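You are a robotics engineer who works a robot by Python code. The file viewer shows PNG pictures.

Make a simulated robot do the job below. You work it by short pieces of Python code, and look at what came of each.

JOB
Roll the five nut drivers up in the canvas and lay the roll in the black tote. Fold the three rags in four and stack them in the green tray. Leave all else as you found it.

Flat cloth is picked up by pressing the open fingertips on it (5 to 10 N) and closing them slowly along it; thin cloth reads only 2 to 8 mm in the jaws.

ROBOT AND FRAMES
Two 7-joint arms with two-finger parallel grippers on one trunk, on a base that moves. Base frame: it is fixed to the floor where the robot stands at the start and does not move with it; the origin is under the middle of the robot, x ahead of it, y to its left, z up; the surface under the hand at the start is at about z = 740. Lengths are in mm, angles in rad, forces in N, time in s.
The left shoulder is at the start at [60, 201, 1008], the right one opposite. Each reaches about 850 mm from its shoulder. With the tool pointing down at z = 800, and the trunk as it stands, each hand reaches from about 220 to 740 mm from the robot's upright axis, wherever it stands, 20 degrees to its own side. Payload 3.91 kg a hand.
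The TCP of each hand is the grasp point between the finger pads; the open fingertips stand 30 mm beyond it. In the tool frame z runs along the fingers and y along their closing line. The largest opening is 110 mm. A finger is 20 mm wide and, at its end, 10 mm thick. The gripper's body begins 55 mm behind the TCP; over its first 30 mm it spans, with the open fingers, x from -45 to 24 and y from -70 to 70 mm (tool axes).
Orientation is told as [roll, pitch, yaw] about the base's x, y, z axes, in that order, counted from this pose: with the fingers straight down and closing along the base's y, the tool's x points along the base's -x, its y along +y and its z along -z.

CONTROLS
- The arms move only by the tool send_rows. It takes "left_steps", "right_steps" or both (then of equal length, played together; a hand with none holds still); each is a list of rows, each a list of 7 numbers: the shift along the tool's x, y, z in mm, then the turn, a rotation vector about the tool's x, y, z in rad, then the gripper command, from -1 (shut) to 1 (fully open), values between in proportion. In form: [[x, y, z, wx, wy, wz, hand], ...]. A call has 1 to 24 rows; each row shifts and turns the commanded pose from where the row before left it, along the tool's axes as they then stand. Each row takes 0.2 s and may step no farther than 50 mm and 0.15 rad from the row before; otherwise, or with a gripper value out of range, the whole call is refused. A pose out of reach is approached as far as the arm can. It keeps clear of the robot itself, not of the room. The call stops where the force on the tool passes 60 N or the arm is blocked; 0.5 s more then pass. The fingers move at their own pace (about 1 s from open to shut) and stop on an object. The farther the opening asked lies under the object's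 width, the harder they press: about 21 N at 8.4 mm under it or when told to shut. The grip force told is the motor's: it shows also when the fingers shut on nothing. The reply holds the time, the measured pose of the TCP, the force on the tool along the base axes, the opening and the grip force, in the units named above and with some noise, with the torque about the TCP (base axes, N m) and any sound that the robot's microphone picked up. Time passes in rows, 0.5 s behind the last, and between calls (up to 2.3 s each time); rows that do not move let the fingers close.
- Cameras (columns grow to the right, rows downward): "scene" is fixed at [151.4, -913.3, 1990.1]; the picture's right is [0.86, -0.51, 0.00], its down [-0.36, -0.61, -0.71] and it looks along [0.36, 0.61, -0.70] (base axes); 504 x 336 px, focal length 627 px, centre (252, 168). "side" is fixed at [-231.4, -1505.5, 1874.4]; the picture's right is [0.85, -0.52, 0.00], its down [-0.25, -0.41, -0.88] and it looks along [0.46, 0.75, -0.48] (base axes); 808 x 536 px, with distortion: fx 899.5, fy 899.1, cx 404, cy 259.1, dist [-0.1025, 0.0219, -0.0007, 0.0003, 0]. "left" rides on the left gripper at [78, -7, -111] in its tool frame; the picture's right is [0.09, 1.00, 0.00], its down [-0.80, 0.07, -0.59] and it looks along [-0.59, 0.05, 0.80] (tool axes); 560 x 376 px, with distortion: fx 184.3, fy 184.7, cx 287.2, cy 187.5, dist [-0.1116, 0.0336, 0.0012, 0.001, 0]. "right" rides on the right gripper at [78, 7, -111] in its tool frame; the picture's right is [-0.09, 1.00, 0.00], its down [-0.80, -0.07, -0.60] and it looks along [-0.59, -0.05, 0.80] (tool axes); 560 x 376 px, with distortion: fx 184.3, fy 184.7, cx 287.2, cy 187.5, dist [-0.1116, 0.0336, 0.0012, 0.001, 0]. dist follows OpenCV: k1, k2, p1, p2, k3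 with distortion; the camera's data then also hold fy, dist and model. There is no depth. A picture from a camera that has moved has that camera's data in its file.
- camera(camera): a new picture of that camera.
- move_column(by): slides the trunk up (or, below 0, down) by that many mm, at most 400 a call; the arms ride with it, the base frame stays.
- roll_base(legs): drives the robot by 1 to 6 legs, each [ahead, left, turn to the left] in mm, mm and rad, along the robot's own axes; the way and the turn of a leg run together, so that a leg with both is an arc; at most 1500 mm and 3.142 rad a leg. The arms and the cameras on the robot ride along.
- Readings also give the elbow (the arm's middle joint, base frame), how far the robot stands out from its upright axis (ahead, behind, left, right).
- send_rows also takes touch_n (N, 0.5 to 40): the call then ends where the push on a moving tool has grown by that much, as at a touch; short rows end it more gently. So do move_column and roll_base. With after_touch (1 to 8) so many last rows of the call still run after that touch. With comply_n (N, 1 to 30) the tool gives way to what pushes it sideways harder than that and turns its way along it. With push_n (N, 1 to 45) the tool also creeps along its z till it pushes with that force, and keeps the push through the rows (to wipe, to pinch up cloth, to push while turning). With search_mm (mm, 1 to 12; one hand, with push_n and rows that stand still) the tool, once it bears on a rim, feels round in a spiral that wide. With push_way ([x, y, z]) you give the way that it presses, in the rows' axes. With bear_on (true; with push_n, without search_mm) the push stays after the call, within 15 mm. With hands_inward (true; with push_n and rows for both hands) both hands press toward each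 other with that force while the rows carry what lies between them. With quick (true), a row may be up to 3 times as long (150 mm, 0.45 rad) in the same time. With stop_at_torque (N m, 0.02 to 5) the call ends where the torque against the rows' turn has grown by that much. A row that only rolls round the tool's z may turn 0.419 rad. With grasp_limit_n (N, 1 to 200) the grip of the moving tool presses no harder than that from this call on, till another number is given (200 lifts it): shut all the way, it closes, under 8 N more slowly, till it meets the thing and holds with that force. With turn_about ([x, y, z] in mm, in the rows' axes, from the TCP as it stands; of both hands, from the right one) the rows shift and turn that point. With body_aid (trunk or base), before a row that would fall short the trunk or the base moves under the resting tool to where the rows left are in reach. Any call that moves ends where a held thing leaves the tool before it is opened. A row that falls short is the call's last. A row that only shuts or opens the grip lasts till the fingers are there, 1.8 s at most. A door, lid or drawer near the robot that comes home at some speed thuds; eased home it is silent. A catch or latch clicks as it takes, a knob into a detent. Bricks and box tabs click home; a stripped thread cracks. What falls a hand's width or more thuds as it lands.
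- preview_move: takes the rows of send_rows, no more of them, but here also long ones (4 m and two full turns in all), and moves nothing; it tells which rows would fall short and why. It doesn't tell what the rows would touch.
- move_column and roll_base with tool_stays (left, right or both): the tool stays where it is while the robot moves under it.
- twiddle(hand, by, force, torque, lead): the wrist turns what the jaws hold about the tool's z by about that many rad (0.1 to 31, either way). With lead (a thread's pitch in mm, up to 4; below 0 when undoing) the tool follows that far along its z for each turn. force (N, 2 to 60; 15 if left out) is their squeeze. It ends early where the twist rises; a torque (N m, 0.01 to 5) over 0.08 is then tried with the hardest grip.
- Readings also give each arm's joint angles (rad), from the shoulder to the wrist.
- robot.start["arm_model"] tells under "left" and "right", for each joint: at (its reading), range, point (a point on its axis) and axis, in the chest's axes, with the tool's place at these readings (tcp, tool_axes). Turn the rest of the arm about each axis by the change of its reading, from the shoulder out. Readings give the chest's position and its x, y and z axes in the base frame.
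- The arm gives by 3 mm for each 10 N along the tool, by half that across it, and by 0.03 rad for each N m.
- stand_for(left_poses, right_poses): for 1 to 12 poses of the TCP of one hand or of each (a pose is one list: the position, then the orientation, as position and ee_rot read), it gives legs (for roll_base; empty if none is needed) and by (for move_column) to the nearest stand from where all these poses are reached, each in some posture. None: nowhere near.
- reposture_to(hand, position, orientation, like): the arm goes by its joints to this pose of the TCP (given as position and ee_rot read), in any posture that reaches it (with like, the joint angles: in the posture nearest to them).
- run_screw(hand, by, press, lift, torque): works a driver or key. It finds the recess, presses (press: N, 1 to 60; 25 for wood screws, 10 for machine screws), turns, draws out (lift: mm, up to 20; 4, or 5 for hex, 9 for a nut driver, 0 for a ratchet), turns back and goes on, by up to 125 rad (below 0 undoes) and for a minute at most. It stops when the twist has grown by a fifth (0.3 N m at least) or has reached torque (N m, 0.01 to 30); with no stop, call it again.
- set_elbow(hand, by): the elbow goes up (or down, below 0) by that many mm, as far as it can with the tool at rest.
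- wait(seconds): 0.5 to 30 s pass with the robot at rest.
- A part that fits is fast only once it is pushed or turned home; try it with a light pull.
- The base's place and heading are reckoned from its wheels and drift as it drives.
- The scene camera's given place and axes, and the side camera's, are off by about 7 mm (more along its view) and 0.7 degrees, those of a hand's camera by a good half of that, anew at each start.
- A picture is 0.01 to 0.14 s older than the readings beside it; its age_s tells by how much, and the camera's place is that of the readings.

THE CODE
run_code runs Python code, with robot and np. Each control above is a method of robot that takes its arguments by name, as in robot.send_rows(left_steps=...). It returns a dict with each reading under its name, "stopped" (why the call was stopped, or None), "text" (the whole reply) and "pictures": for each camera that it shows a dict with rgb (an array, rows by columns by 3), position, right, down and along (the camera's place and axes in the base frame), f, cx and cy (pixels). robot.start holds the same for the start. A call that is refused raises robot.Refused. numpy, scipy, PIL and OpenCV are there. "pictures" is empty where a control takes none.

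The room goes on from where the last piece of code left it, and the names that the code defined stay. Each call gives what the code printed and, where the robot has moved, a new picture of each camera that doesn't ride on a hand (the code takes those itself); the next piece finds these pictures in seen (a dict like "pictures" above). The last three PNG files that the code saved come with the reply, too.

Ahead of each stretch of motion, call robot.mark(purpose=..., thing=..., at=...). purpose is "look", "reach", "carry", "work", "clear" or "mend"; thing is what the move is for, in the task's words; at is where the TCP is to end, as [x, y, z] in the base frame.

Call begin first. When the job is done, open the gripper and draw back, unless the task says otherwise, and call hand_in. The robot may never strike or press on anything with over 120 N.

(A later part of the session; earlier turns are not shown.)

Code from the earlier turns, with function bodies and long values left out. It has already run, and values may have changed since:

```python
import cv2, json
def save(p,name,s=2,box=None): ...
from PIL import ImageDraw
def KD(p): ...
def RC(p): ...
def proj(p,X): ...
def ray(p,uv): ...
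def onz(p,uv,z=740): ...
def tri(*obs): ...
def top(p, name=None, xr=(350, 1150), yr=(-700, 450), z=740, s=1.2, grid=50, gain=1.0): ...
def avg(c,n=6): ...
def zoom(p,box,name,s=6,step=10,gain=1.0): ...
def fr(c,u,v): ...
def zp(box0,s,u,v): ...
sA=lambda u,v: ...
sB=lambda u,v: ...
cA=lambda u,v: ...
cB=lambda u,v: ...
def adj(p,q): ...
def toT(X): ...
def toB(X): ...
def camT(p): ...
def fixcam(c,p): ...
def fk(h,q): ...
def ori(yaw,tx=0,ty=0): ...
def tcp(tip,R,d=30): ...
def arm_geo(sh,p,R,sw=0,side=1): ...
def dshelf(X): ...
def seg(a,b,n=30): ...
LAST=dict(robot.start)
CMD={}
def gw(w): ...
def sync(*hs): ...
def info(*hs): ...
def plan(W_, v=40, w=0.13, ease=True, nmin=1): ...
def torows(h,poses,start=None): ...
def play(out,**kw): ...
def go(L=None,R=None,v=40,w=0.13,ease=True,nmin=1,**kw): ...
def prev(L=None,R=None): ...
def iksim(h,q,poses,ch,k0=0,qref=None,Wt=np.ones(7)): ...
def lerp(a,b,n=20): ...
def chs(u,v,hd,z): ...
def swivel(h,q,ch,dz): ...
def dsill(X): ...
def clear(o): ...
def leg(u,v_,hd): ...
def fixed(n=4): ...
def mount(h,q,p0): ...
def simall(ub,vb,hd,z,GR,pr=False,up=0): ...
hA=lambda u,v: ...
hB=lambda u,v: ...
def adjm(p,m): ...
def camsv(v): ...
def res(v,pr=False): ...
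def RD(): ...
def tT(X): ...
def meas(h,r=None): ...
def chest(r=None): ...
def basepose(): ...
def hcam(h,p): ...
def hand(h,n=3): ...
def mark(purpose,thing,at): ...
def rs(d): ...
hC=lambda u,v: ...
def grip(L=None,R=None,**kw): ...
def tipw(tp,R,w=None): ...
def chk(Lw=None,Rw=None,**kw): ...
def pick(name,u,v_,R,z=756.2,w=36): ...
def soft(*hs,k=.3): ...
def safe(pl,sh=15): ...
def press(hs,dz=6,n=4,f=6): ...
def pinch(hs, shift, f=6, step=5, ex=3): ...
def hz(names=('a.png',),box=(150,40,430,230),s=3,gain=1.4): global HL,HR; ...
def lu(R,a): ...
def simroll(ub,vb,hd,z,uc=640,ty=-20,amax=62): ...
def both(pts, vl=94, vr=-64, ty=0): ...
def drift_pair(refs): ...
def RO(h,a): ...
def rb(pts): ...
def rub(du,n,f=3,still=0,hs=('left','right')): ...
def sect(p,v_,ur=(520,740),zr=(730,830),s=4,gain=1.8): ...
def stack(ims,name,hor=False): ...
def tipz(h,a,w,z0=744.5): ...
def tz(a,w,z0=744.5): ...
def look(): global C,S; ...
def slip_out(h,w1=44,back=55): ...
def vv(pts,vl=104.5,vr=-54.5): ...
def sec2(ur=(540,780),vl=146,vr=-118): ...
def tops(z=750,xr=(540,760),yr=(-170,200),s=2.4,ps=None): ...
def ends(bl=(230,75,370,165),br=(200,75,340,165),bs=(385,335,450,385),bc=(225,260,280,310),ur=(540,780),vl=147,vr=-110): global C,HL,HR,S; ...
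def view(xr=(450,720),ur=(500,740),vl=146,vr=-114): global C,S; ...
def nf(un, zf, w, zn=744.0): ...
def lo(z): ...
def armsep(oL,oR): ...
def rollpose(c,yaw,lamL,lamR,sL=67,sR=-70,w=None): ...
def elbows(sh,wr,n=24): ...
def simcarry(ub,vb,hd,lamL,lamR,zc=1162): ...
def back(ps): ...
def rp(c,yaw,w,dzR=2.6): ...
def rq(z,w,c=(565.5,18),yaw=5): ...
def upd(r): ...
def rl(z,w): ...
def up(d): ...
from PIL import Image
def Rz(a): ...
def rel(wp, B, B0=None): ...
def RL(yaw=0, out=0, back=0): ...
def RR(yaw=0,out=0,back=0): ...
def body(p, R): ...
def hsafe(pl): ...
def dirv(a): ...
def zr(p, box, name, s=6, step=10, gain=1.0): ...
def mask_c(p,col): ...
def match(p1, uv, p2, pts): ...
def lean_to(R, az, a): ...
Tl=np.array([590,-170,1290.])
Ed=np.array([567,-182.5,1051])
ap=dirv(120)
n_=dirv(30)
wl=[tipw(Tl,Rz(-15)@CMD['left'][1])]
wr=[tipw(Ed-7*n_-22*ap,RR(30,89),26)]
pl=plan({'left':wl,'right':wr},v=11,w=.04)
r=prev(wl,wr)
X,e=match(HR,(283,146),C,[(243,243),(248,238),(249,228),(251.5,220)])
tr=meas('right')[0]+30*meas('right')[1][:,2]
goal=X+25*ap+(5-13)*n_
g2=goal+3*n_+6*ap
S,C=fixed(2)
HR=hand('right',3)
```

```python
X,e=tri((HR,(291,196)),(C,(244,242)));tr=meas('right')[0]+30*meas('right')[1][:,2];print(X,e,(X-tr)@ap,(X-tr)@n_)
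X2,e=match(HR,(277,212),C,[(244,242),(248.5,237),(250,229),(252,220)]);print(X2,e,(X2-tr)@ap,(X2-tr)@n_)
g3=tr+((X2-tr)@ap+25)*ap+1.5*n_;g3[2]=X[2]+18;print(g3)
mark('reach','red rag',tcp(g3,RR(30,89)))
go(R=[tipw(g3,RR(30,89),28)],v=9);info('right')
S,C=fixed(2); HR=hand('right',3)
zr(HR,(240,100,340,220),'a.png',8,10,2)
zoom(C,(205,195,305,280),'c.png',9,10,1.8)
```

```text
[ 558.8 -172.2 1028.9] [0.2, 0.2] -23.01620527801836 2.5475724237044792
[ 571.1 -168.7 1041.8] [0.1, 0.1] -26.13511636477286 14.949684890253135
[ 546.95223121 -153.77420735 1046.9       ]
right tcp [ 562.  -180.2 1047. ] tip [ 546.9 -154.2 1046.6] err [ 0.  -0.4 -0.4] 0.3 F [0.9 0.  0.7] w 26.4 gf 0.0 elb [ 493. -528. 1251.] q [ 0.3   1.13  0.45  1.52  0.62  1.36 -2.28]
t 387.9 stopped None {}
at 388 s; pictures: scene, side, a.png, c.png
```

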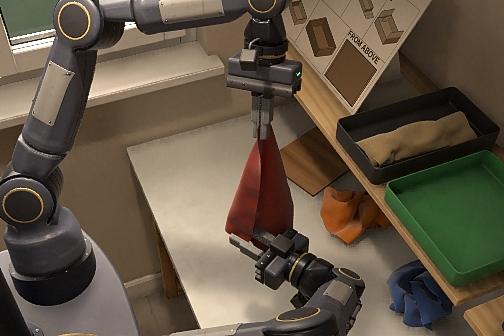

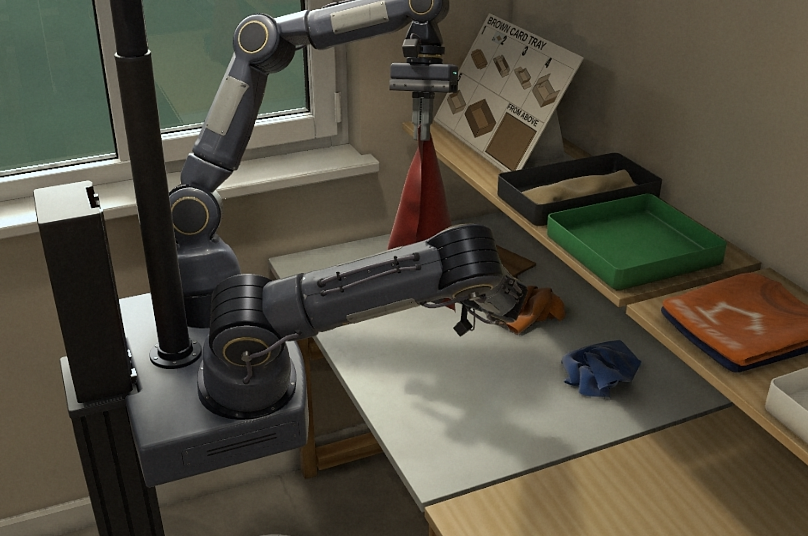

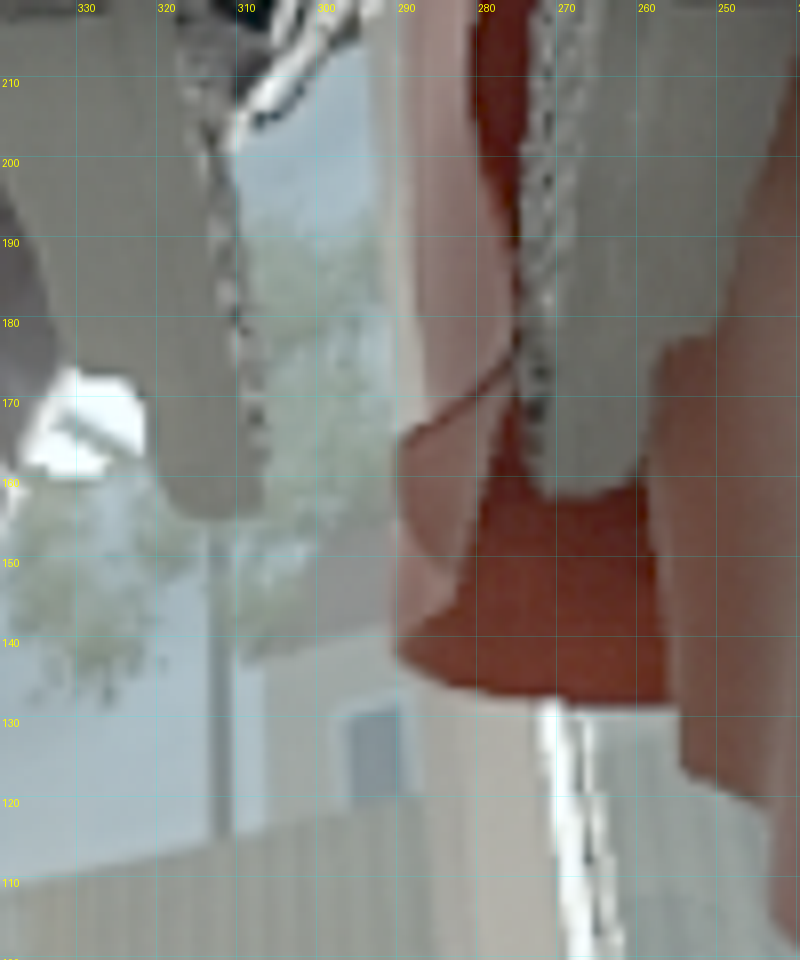

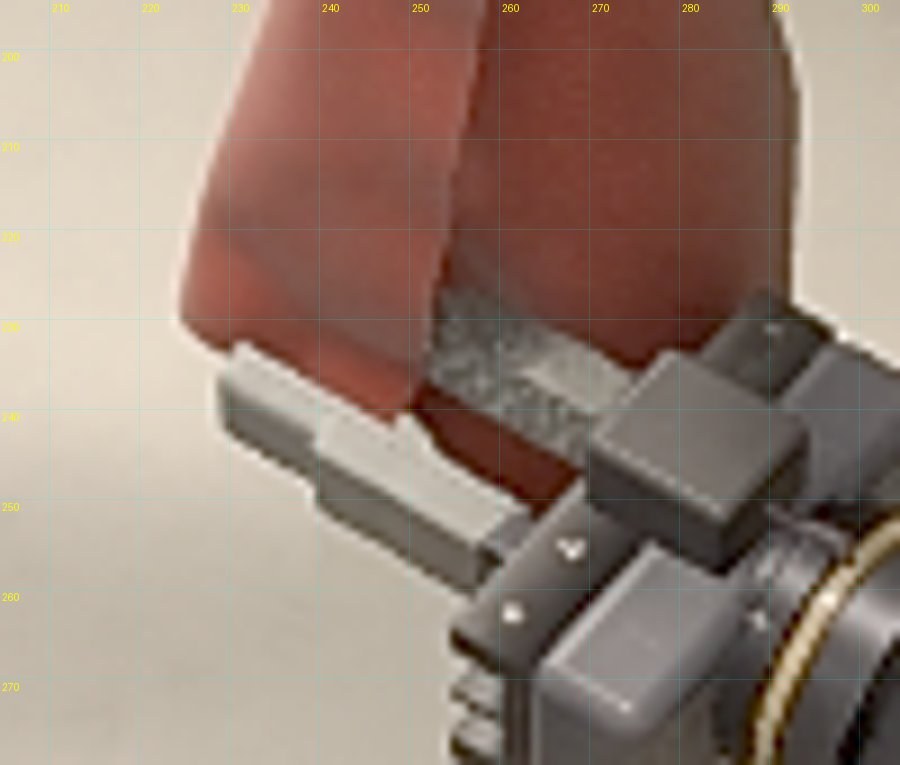

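```python
mark('work','red rag',CMD['right'][0])
grip(R=0);info('right')
HR=hand('right',3);zr(HR,(240,100,340,220),'c.png',6,10,2)
assert LAST['right_width']>1.0
wl=[tipw([578,-100,1185],lean_to(RL(158,0),78,38)),tipw([560,-72,1040],RL(180,-55))]
wr=[tipw([555,-258,1035],RR(14,55)),tipw([560,-310,1040],RR(0,10))]
pl=plan({'left':wl,'right':wr},v=25,w=.11);hsafe(pl);safe(pl);r=prev(wl,wr)
print([round(np.linalg.norm(a[0]+30*a[1][:,2]-b[0]-30*b[1][:,2])) for a,b in zip(pl['left'],pl['right'])])
```

```text
right tcp [ 562.3 -180.  1047.2] tip [ 547.3 -154.1 1046.8] err [ 0.4 -0.3 -0.2] 0.3 F [1.  0.  0.6] w 2.0 gf 21.0 elb [ 493. -528. 1251.] q [ 0.3   1.13  0.45  1.52  0.62  1.36 -2.28]
t 389.0 stopped None {}
left hand to shelf+bins 189.0 lowest body z 1052.0 max v 152.0
right hand to shelf+bins 131.0 lowest body z 954.0 max v -136.0
hand-hand 166.0
left 15 {'shelf': 258, 'elbv': 194, 'sill': 334, 'err': 0, 'elb': [346.0, 194.0, 1390.0], 'q': [0.56, 0.52, 0.38, 1.91, 0.51, 0.94, 1.01]}
right 15 {'shelf': 136, 'elbv': -465, 'sill': 776, 'err': 0, 'elb': [331.0, -465.0, 1450.0], 'q': [-0.29, 0.41, -0.07, 1.89, -0.18, 0.89, -1.23]}
every row is in reach
[240, 228, 222, 219, 219, 220, 219, 219, 220, 223, 226, 230, 234, 237, 238]
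at 390 s; pictures: scene, side, c.png
```

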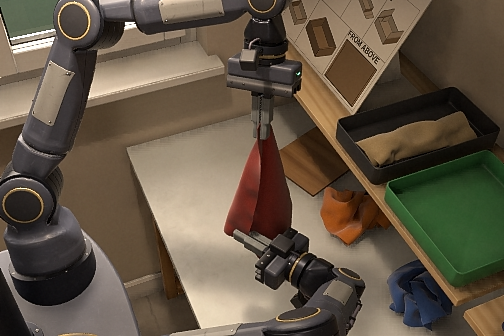

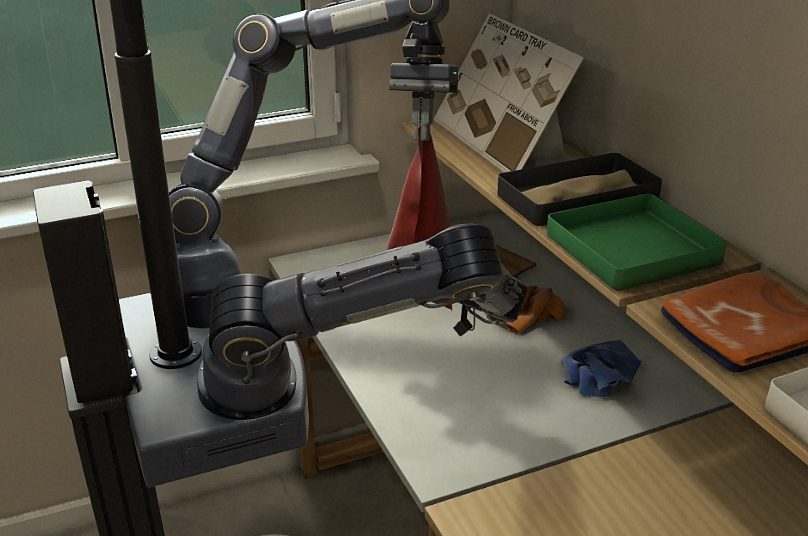

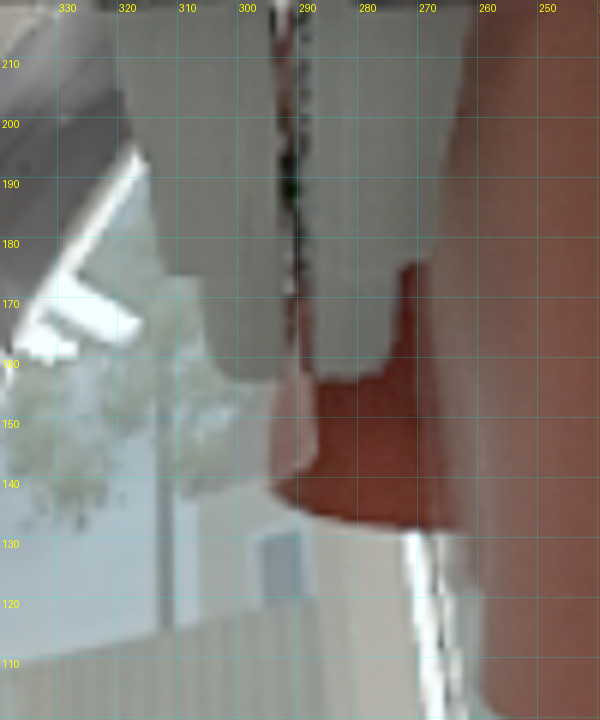

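```python
mark('work','red rag',wr[-1][0])
play(pl);info()
S,C=fixed(2); HR=hand('right',2);HL=hand('left',2)
stack([HL['rgb'],HR['rgb']],'a.png',True)
zoom(S,(330,190,520,420),'b.png',4,10,1.6)
zoom(C,(170,150,350,336),'c.png',5,10,1.6)
```

```text
left tcp [ 559.8  -46.5 1057.1] tip [ 559.9  -71.2 1040. ] err [-0.2  0.9 -0.1] 0.4 F [-0.8 -3.7  1.1] w 2.0 gf 20.9 elb [ 343.  193. 1391.] q [0.56 0.52 0.38 1.92 0.52 0.94 1.  ]
right tcp [ 560.6 -314.9 1069.5] tip [ 560.6 -309.7 1040. ] err [ 0.6  0.3 -0. ] 0.0 F [ 0.1  2.9 -0.5] w 2.0 gf 21.1 elb [ 329. -470. 1449.] q [-0.26  0.4  -0.03  1.89 -0.2   0.9  -1.22]
t 393.2 stopped None {}
at 394 s; pictures: scene, side, a.png, b.png, c.png
```

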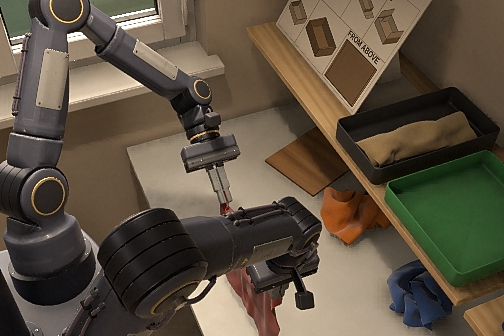

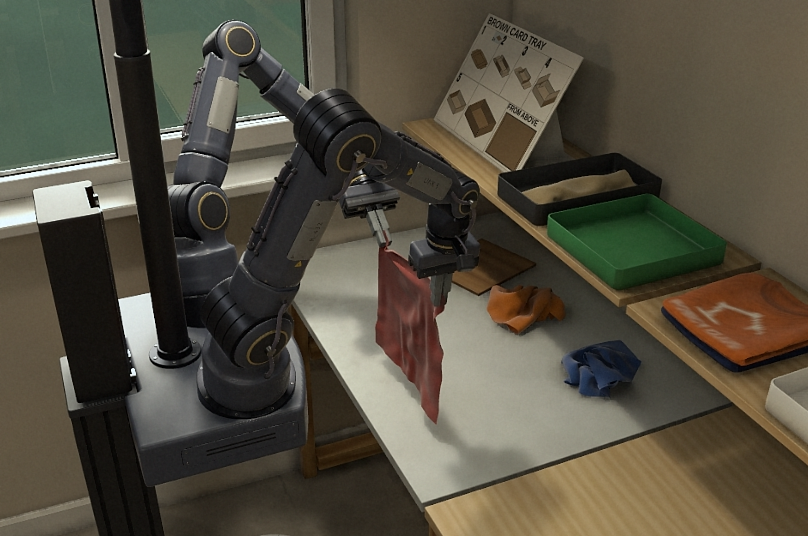

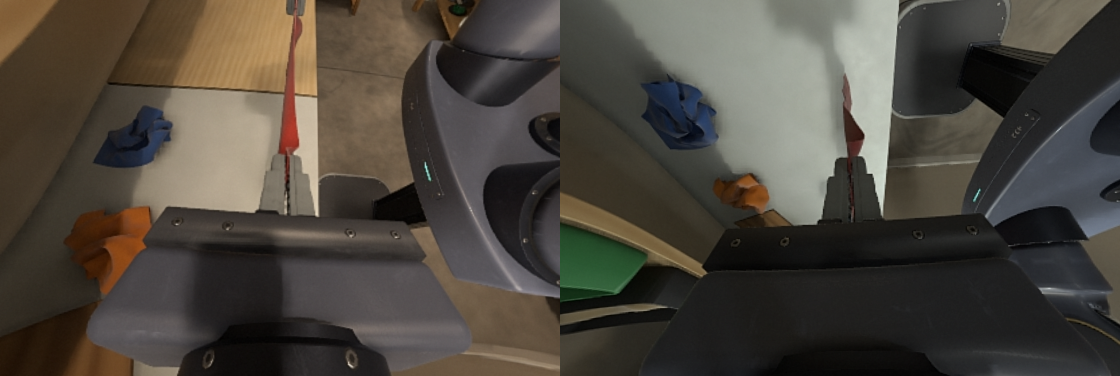

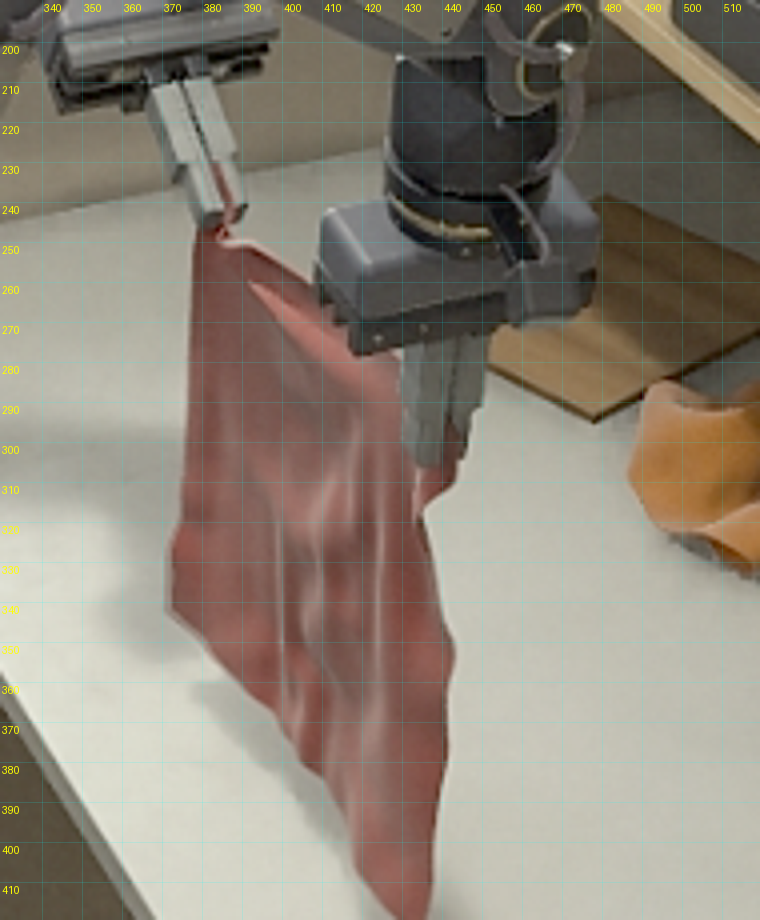

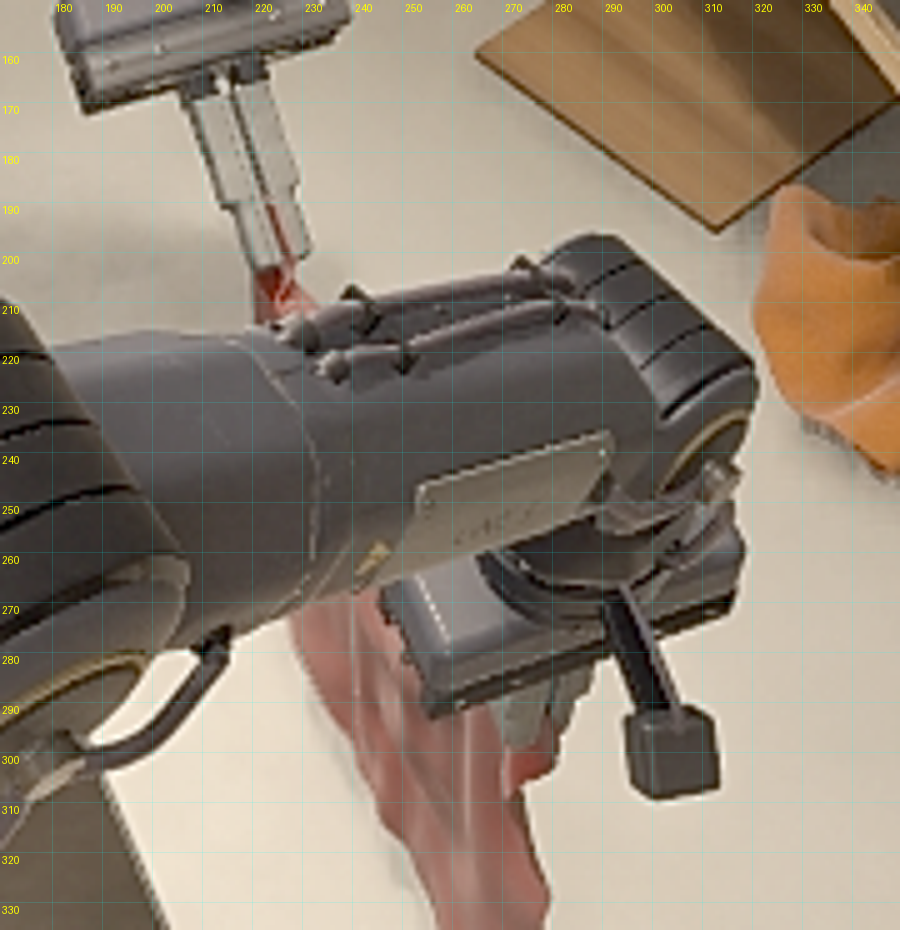

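```python
def front(p,name,u0,vr,zr_,s=2.4,gain=1.6):
    W_=int((vr[1]-vr[0])*s);H=int((zr_[1]-zr_[0])*s);y,x=np.mgrid[0:H,0:W_]
    X=np.c_[np.full(H*W_,u0),vr[1]-x.ravel()/s,zr_[1]-y.ravel()/s];uv=proj(p,X).astype(np.float32)
    im=cv2.remap(p['rgb'],uv[:,0].reshape(H,W_),uv[:,1].reshape(H,W_),cv2.INTER_CUBIC);im=(255*(im/255.)**(1/gain)).astype(np.uint8)
    I=Image.fromarray(im);d=ImageDraw.Draw(I,'RGBA')
    for v_ in range(-(-vr[0]//20)*20,vr[1],20):d.line([((vr[1]-v_)*s,0),((vr[1]-v_)*s,H)],fill=(0,255,255,40));d.text(((vr[1]-v_)*s+1,1),str(v_),fill=(255,255,0,255))
    for z_ in range(-(-zr_[0]//20)*20,zr_[1],20):d.line([(0,(zr_[1]-z_)*s),(W_,(zr_[1]-z_)*s)],fill=(0,255,255,40));d.text((1,(zr_[1]-z_)*s),str(z_),fill=(255,255,0,255))
    I.save(name)
S,C=fixed(4); HR=hand('right',4);HL=hand('left',4)
front(S,'a.png',560,(-380,0),(760,1100))
zoom(HR,(255,60,325,200),'b.png',7,10,1.7)
zoom(HL,(255,0,335,200),'c.png',5,10,1.5)
print(tri((S,(435,424)),(HR,(284,74))))
```

```text
(array([ 563.3, -314.1,  766.2]), [3.0, 3.0])
at 395 s; pictures: a.png, b.png, c.png
```

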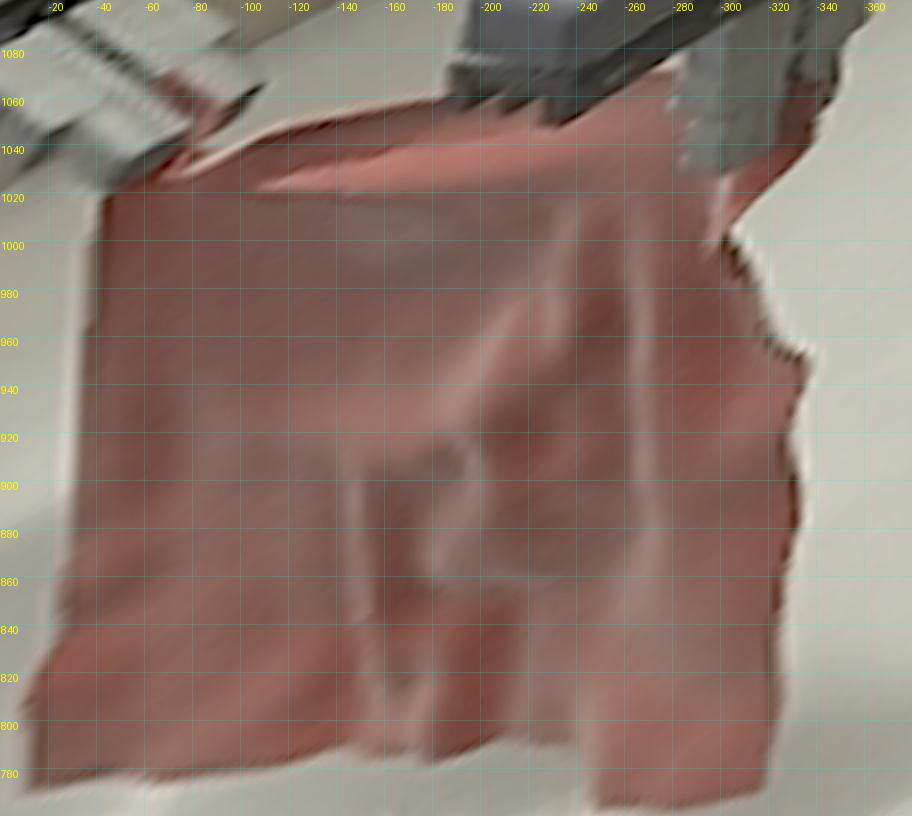

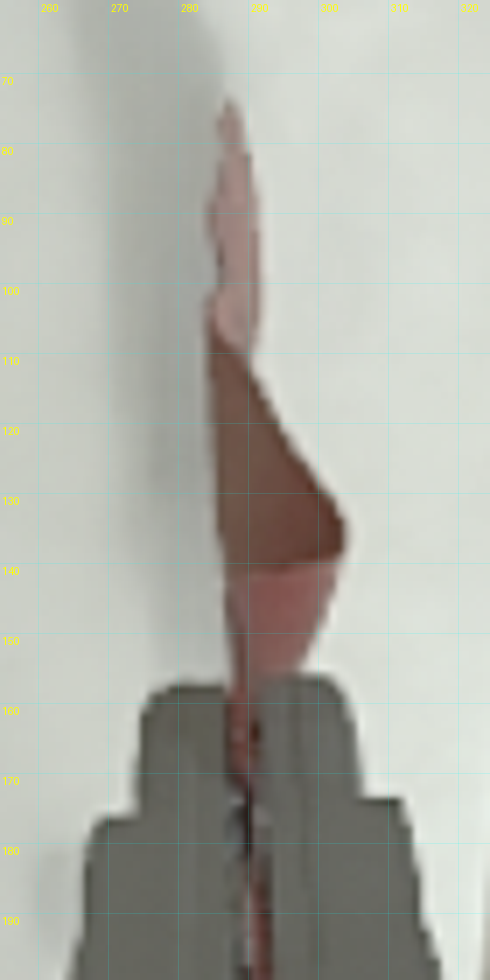

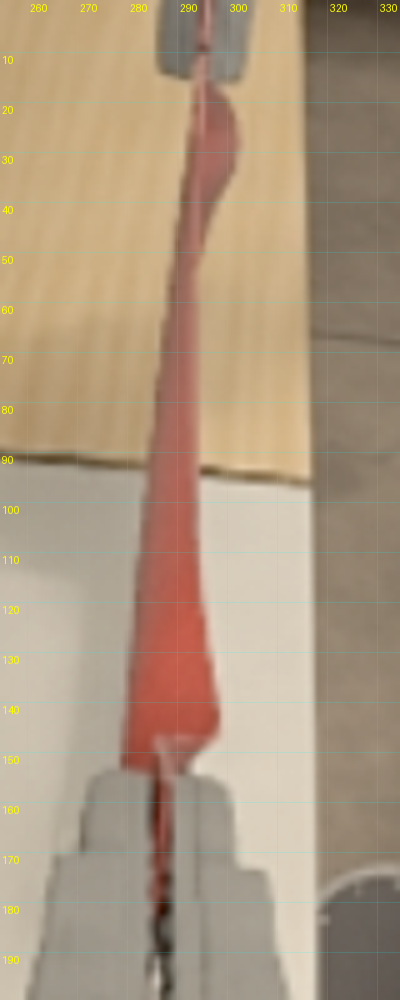

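```python
RLc=RL(180,-55)
def two(u,z,uR=None,zR=None,vL=-73,vR=-309,bL=0,bR=0,w=None):
    return tipw([u,vL,z],lu(RLc,bL),w),tipw([u if uR is None else uR,vR,z if zR is None else zR],RR(0,10,bR),w)
wps=[two(585,1012),two(660,945),two(735,878)]
L=[w[0] for w in wps];R=[w[1] for w in wps]
pl=plan({'left':L,'right':R},v=17);hsafe(pl);safe(pl);r=prev(L,R)
assert 'every row' in r['text']
mark('work','red rag',R[-1][0])
play(pl);info()
S,C=fixed(3); HR=hand('right',3);HL=hand('left',3)
stack([HL['rgb'],HR['rgb']],'a.png',True)
tops(742,(520,780),(-370,10),1.5)
```

```text
left hand to shelf+bins 48.0 lowest body z 890.0 max v 152.0
right hand to shelf+bins 38.0 lowest body z 958.0 max v -279.0
hand-hand 226.0
left 16 {'shelf': 65, 'elbv': 200, 'sill': 282, 'err': 0, 'elb': [496.0, 164.0, 1208.0], 'q': [0.4, 1.23, 0.26, 1.06, 0.39, 1.07, 1.06]}
right 16 {'shelf': 71, 'elbv': -427, 'sill': 762, 'err': 0, 'elb': [500.0, -427.0, 1300.0], 'q': [-0.07, 1.09, -0.03, 1.2, -0.19, 0.87, -1.39]}
every row is in reach
left tcp [735.4 -47.4 895.8] tip [735.5 -72.1 878.6] err [0.4 1.  0.6] 0.3 F [-0.8 -3.1  1. ] w 2.0 gf 21.2 elb [ 494.  163. 1213.] q [0.4  1.22 0.25 1.08 0.4  1.07 1.04]
right tcp [ 734.7 -314.2  907.8] tip [ 734.6 -309.1  878.2] err [-0.3 -0.   0.3] 0.1 F [ 0.   2.3 -0.4] w 2.0 gf 20.8 elb [ 498. -426. 1304.] q [-0.08  1.08 -0.04  1.22 -0.18  0.86 -1.4 ]
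t 398.6 stopped None {}
at 399 s; pictures: scene, side, a.png, b.png
```

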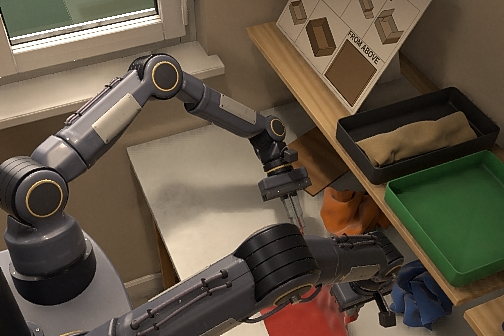

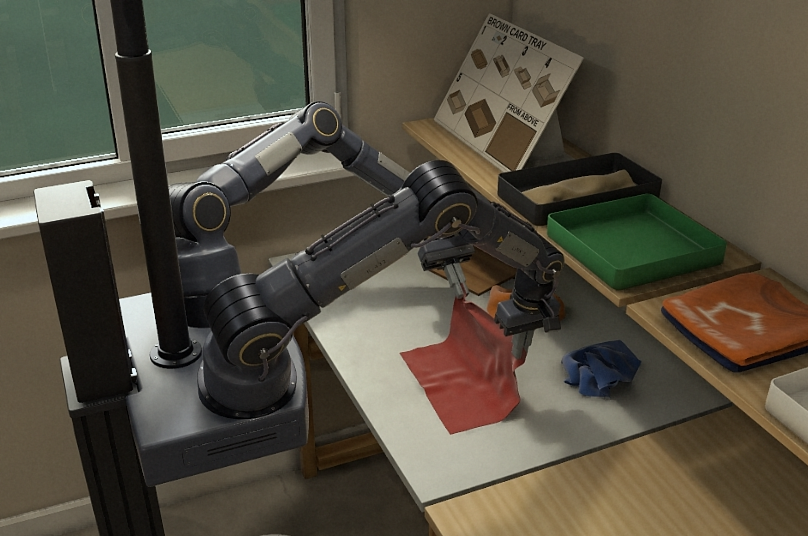

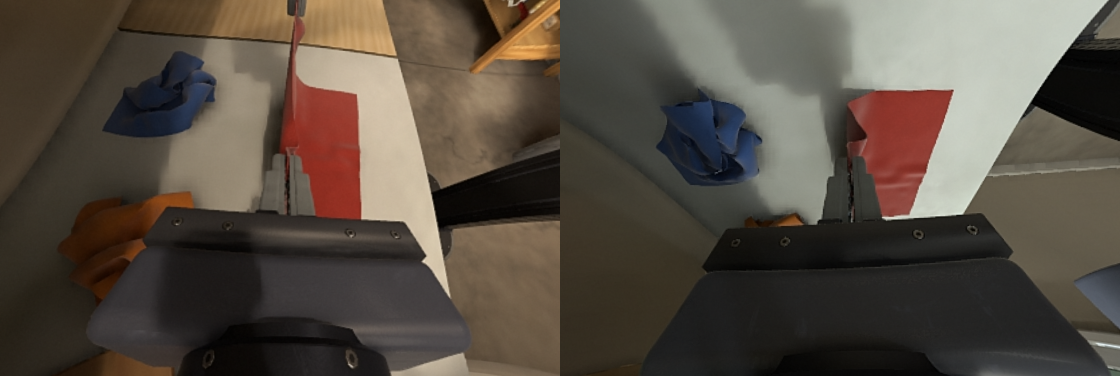

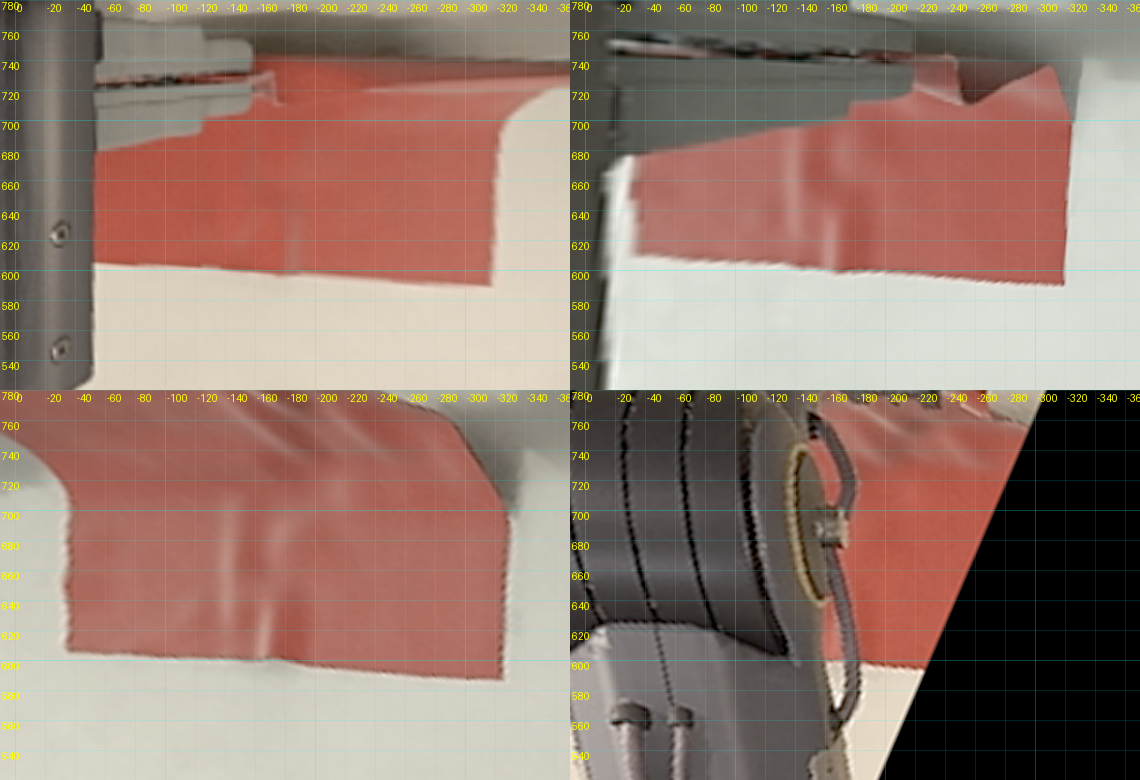

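```python
def two(uL,zL,uR,zR,vL=-66.5,vR=-302,bL=0,bR=0,yaw=-3.8,w=None):
    return tipw([uL,vL,zL],Rz(yaw)@lu(RLc,bL),w),tipw([uR,vR,zR],RR(yaw,10,bR),w)
wps=[two(700,846,692,845,-70,-306,3,6,-1.5),two(668,797,650,795,-67.5,-303,7,14,-3),two(653,766,630,762,bL=10,bR=20)]
L=[w[0] for w in wps];R=[w[1] for w in wps]
pl=plan({'left':L,'right':R},v=[15,15,11]);hsafe(pl);safe(pl);r=prev(L,R)
assert 'every row' in r['text']
mark('work','red rag',R[-1][0])
play(pl);info()
S,C=fixed(3); HR=hand('right',3);HL=hand('left',3)
stack([HL['rgb'],HR['rgb']],'a.png',True)
tops(744,(560,790),(-350,0),1.7)
```

```text
left hand to shelf+bins 53.0 lowest body z 766.0 max v 162.0
right hand to shelf+bins 46.0 lowest body z 813.0 max v -266.0
hand-hand 223.0
left 14 {'shelf': 71, 'elbv': 211, 'sill': 218, 'err': 0, 'elb': [475.0, 211.0, 1148.0], 'q': [0.61, 1.36, 0.31, 1.3, 0.37, 0.8, 0.6]}
right 14 {'shelf': 78, 'elbv': -363, 'sill': 740, 'err': 0, 'elb': [508.0, -363.0, 1288.0], 'q': [-0.25, 1.2, -0.3, 1.87, -0.19, -0.24, -1.22]}
every row is in reach
left tcp [651.9 -41.  783. ] tip [653.1 -65.8 766.1] err [0.3 0.7 0.1] 0.3 F [-0.9 -2.7  0.9] w 2.0 gf 20.6 elb [ 471.  212. 1148.] q [0.61 1.36 0.32 1.3  0.35 0.8  0.61]
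right tcp [ 618.8 -306.7  789.8] tip [ 629.1 -302.2  762. ] err [-0.8 -0.2  0. ] 0.2 F [ 0.6  2.8 -0.3] w 2.0 gf 20.9 elb [ 505. -364. 1289.] q [-0.25  1.19 -0.31  1.87 -0.21 -0.24 -1.21]
t 402.0 stopped None {}
at 402 s; pictures: scene, side, a.png, b.png
```

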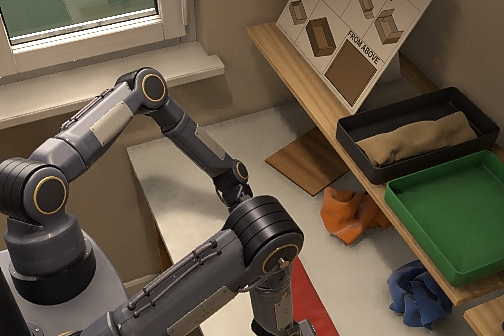

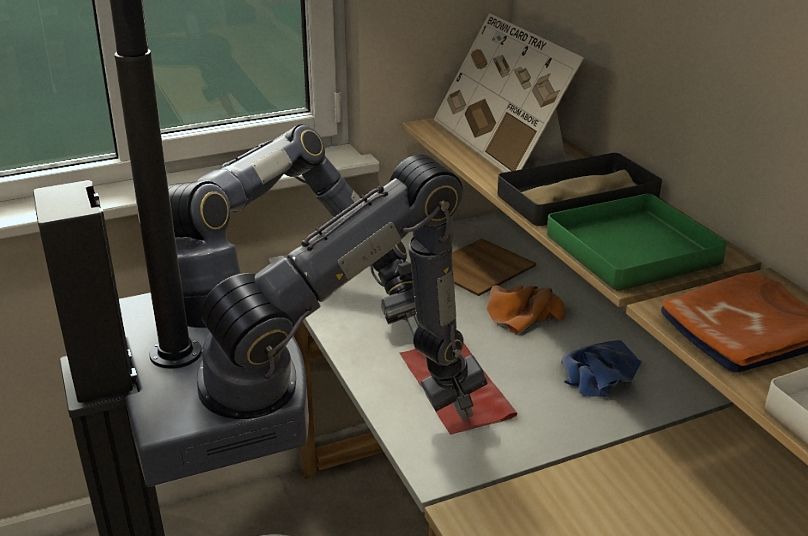

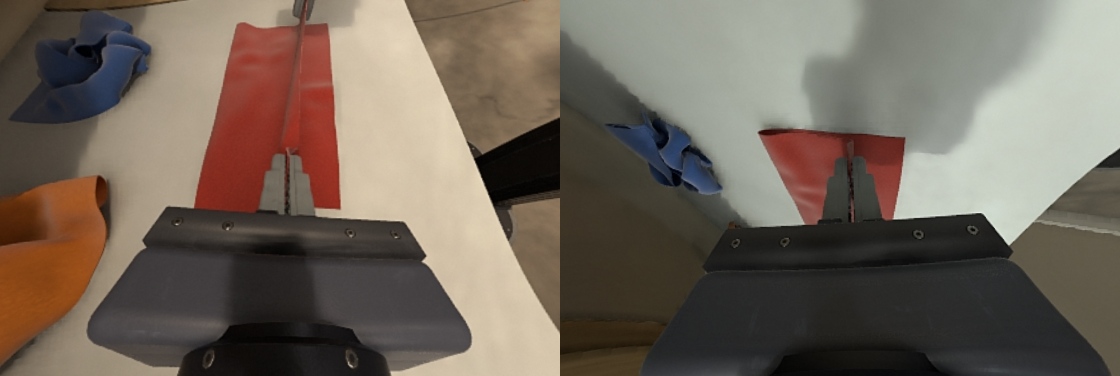

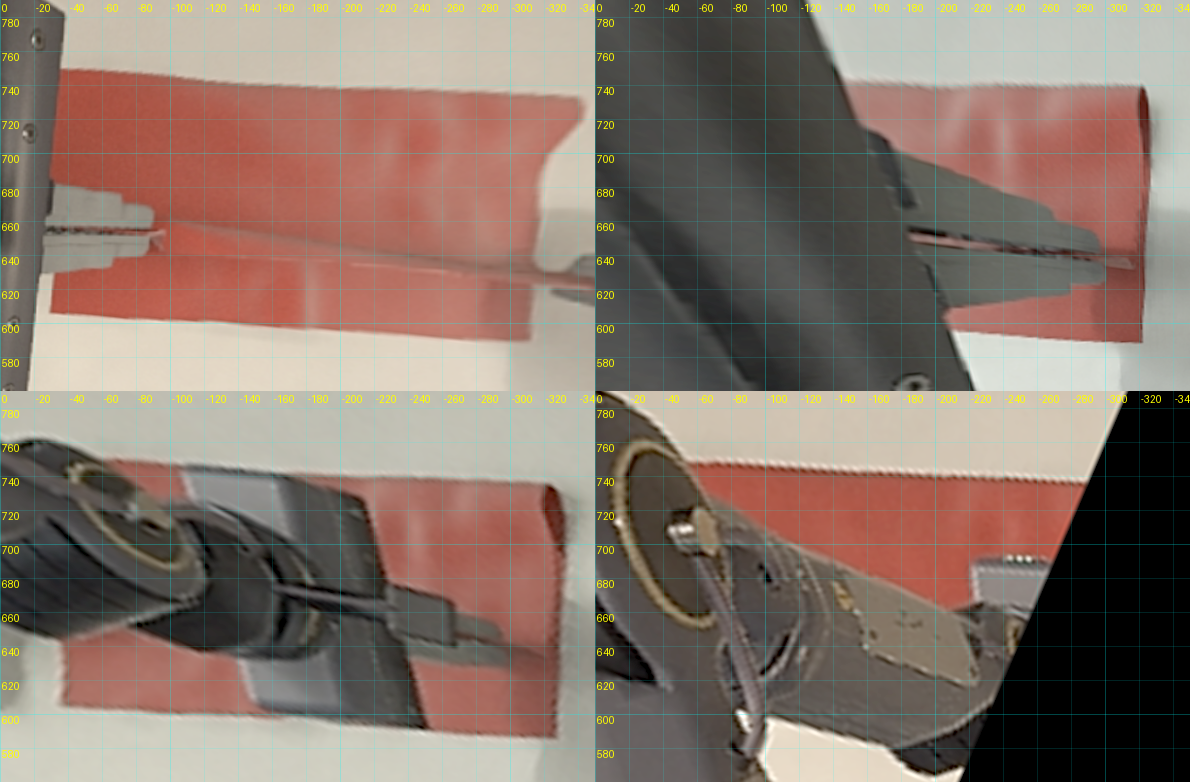

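```python
a,b=two(644,756,620,752,vL=-66.5,vR=-302.5,bL=10,bR=22)
mark('work','red rag',b[0])
go([a],[b],v=7,ease=False)
def back(wp,d,w=None,dz=0,du=0): return (wp[0]-d*wp[1][:,2]+[du,0,dz],wp[1],w)
mark('clear','red rag',back(b,70)[0])
L=[back(a,0,16),back(a,35,22,4),back(a,60,26,35)];R=[back(b,0,16,1.5),back(b,35,22,2),back(b,65,26,10)]
pl=plan({'left':L,'right':R},v=[.2,12,20],ease=False,nmin=9)
print(len(pl['left']))
```

```text
14
at 403 s; pictures: scene, side
```

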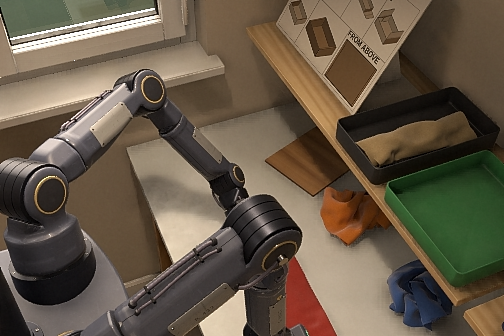

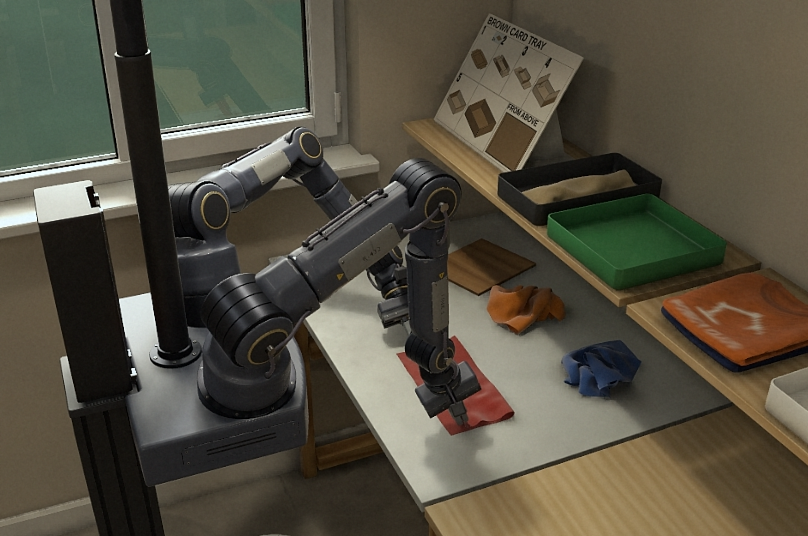

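```python
info()
S,C=fixed(3); HR=hand('right',3);HL=hand('left',3)
tops(744,(560,790),(-350,0),1.7)
```

```text
left tcp [643.1 -40.8 773.7] tip [644.4 -65.5 756.8] err [0.5 1.  0.8] 0.1 F [-0.6 -2.7  1.4] w 2.0 gf 21.0 elb [ 468.  215. 1142.] q [0.63 1.37 0.32 1.32 0.35 0.78 0.59]
right tcp [ 608.6 -306.7  779.6] tip [ 619.9 -302.2  752.2] err [-0.   0.2  0.2] 0.3 F [ 0.4  2.9 -0.3] w 2.0 gf 20.7 elb [ 509. -353. 1279.] q [-0.27  1.24 -0.33  1.91 -0.19 -0.34 -1.21]
t 403.1 stopped None {}
at 403 s; pictures: b.png
```

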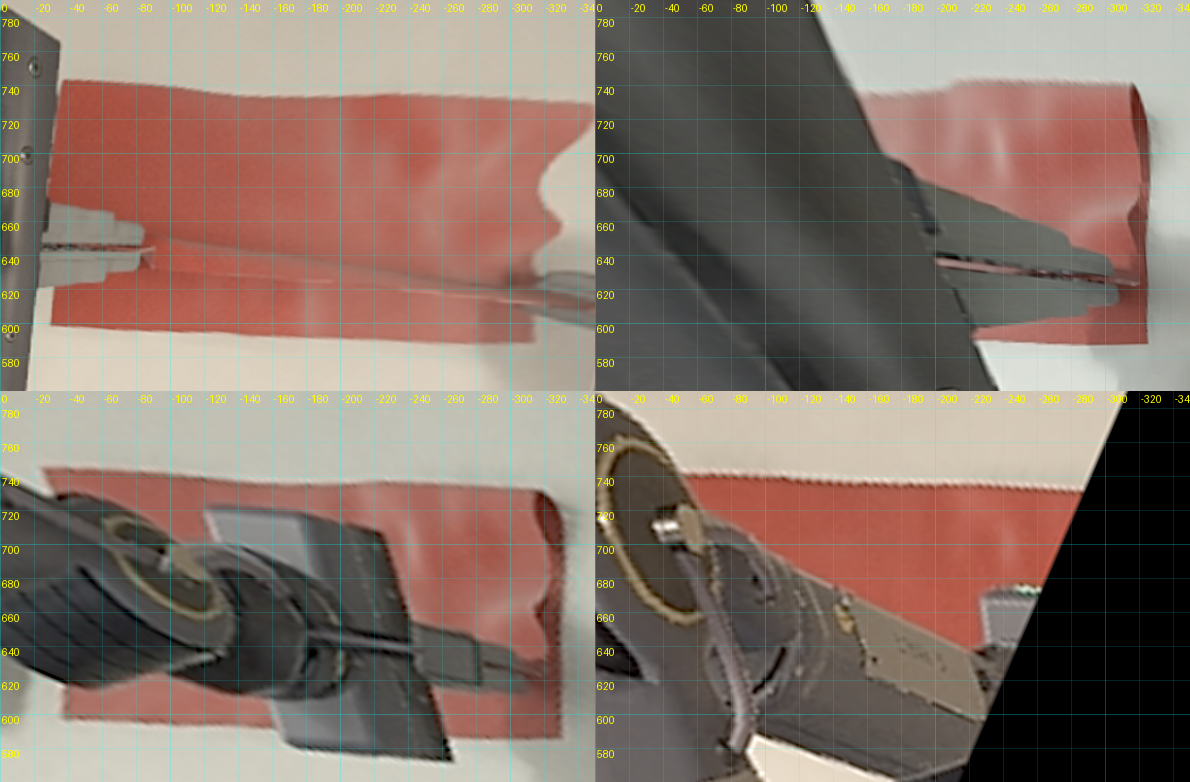

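```python
mark('clear','red rag',back(b,65,26,10)[0])
grip(L=16,R=16)
L=[back(a,35,22,4),back(a,60,28,40)];R=[back(b,35,22,2),back(b,65,28,15)]
pl=plan({'left':L,'right':R},v=[12,22]);play(pl);info()
S,C=fixed(3); HR=hand('right',3);HL=hand('left',3)
tops(744,(560,790),(-350,0),1.7)
```

```text
left tcp [640.9   7.9 847.9] tip [642.2 -16.9 831. ] err [1.  0.2 1.1] 0.3 F [-0.8 -0.5  0.7] w 27.9 gf 0.1 elb [ 443.  236. 1208.] q [0.67 1.15 0.31 1.42 0.36 0.9  0.64]
right tcp [ 584.4 -317.   853.8] tip [ 595.8 -312.6  826.4] err [ 0.5 -0.4  0.1] 0.3 F [-0.1  0.1  0.1] w 27.9 gf 0.0 elb [ 467. -369. 1351.] q [-0.34  0.99 -0.36  2.1  -0.17 -0.29 -1.25]
t 406.9 stopped None {}
at 407 s; pictures: scene, side, b.png
```

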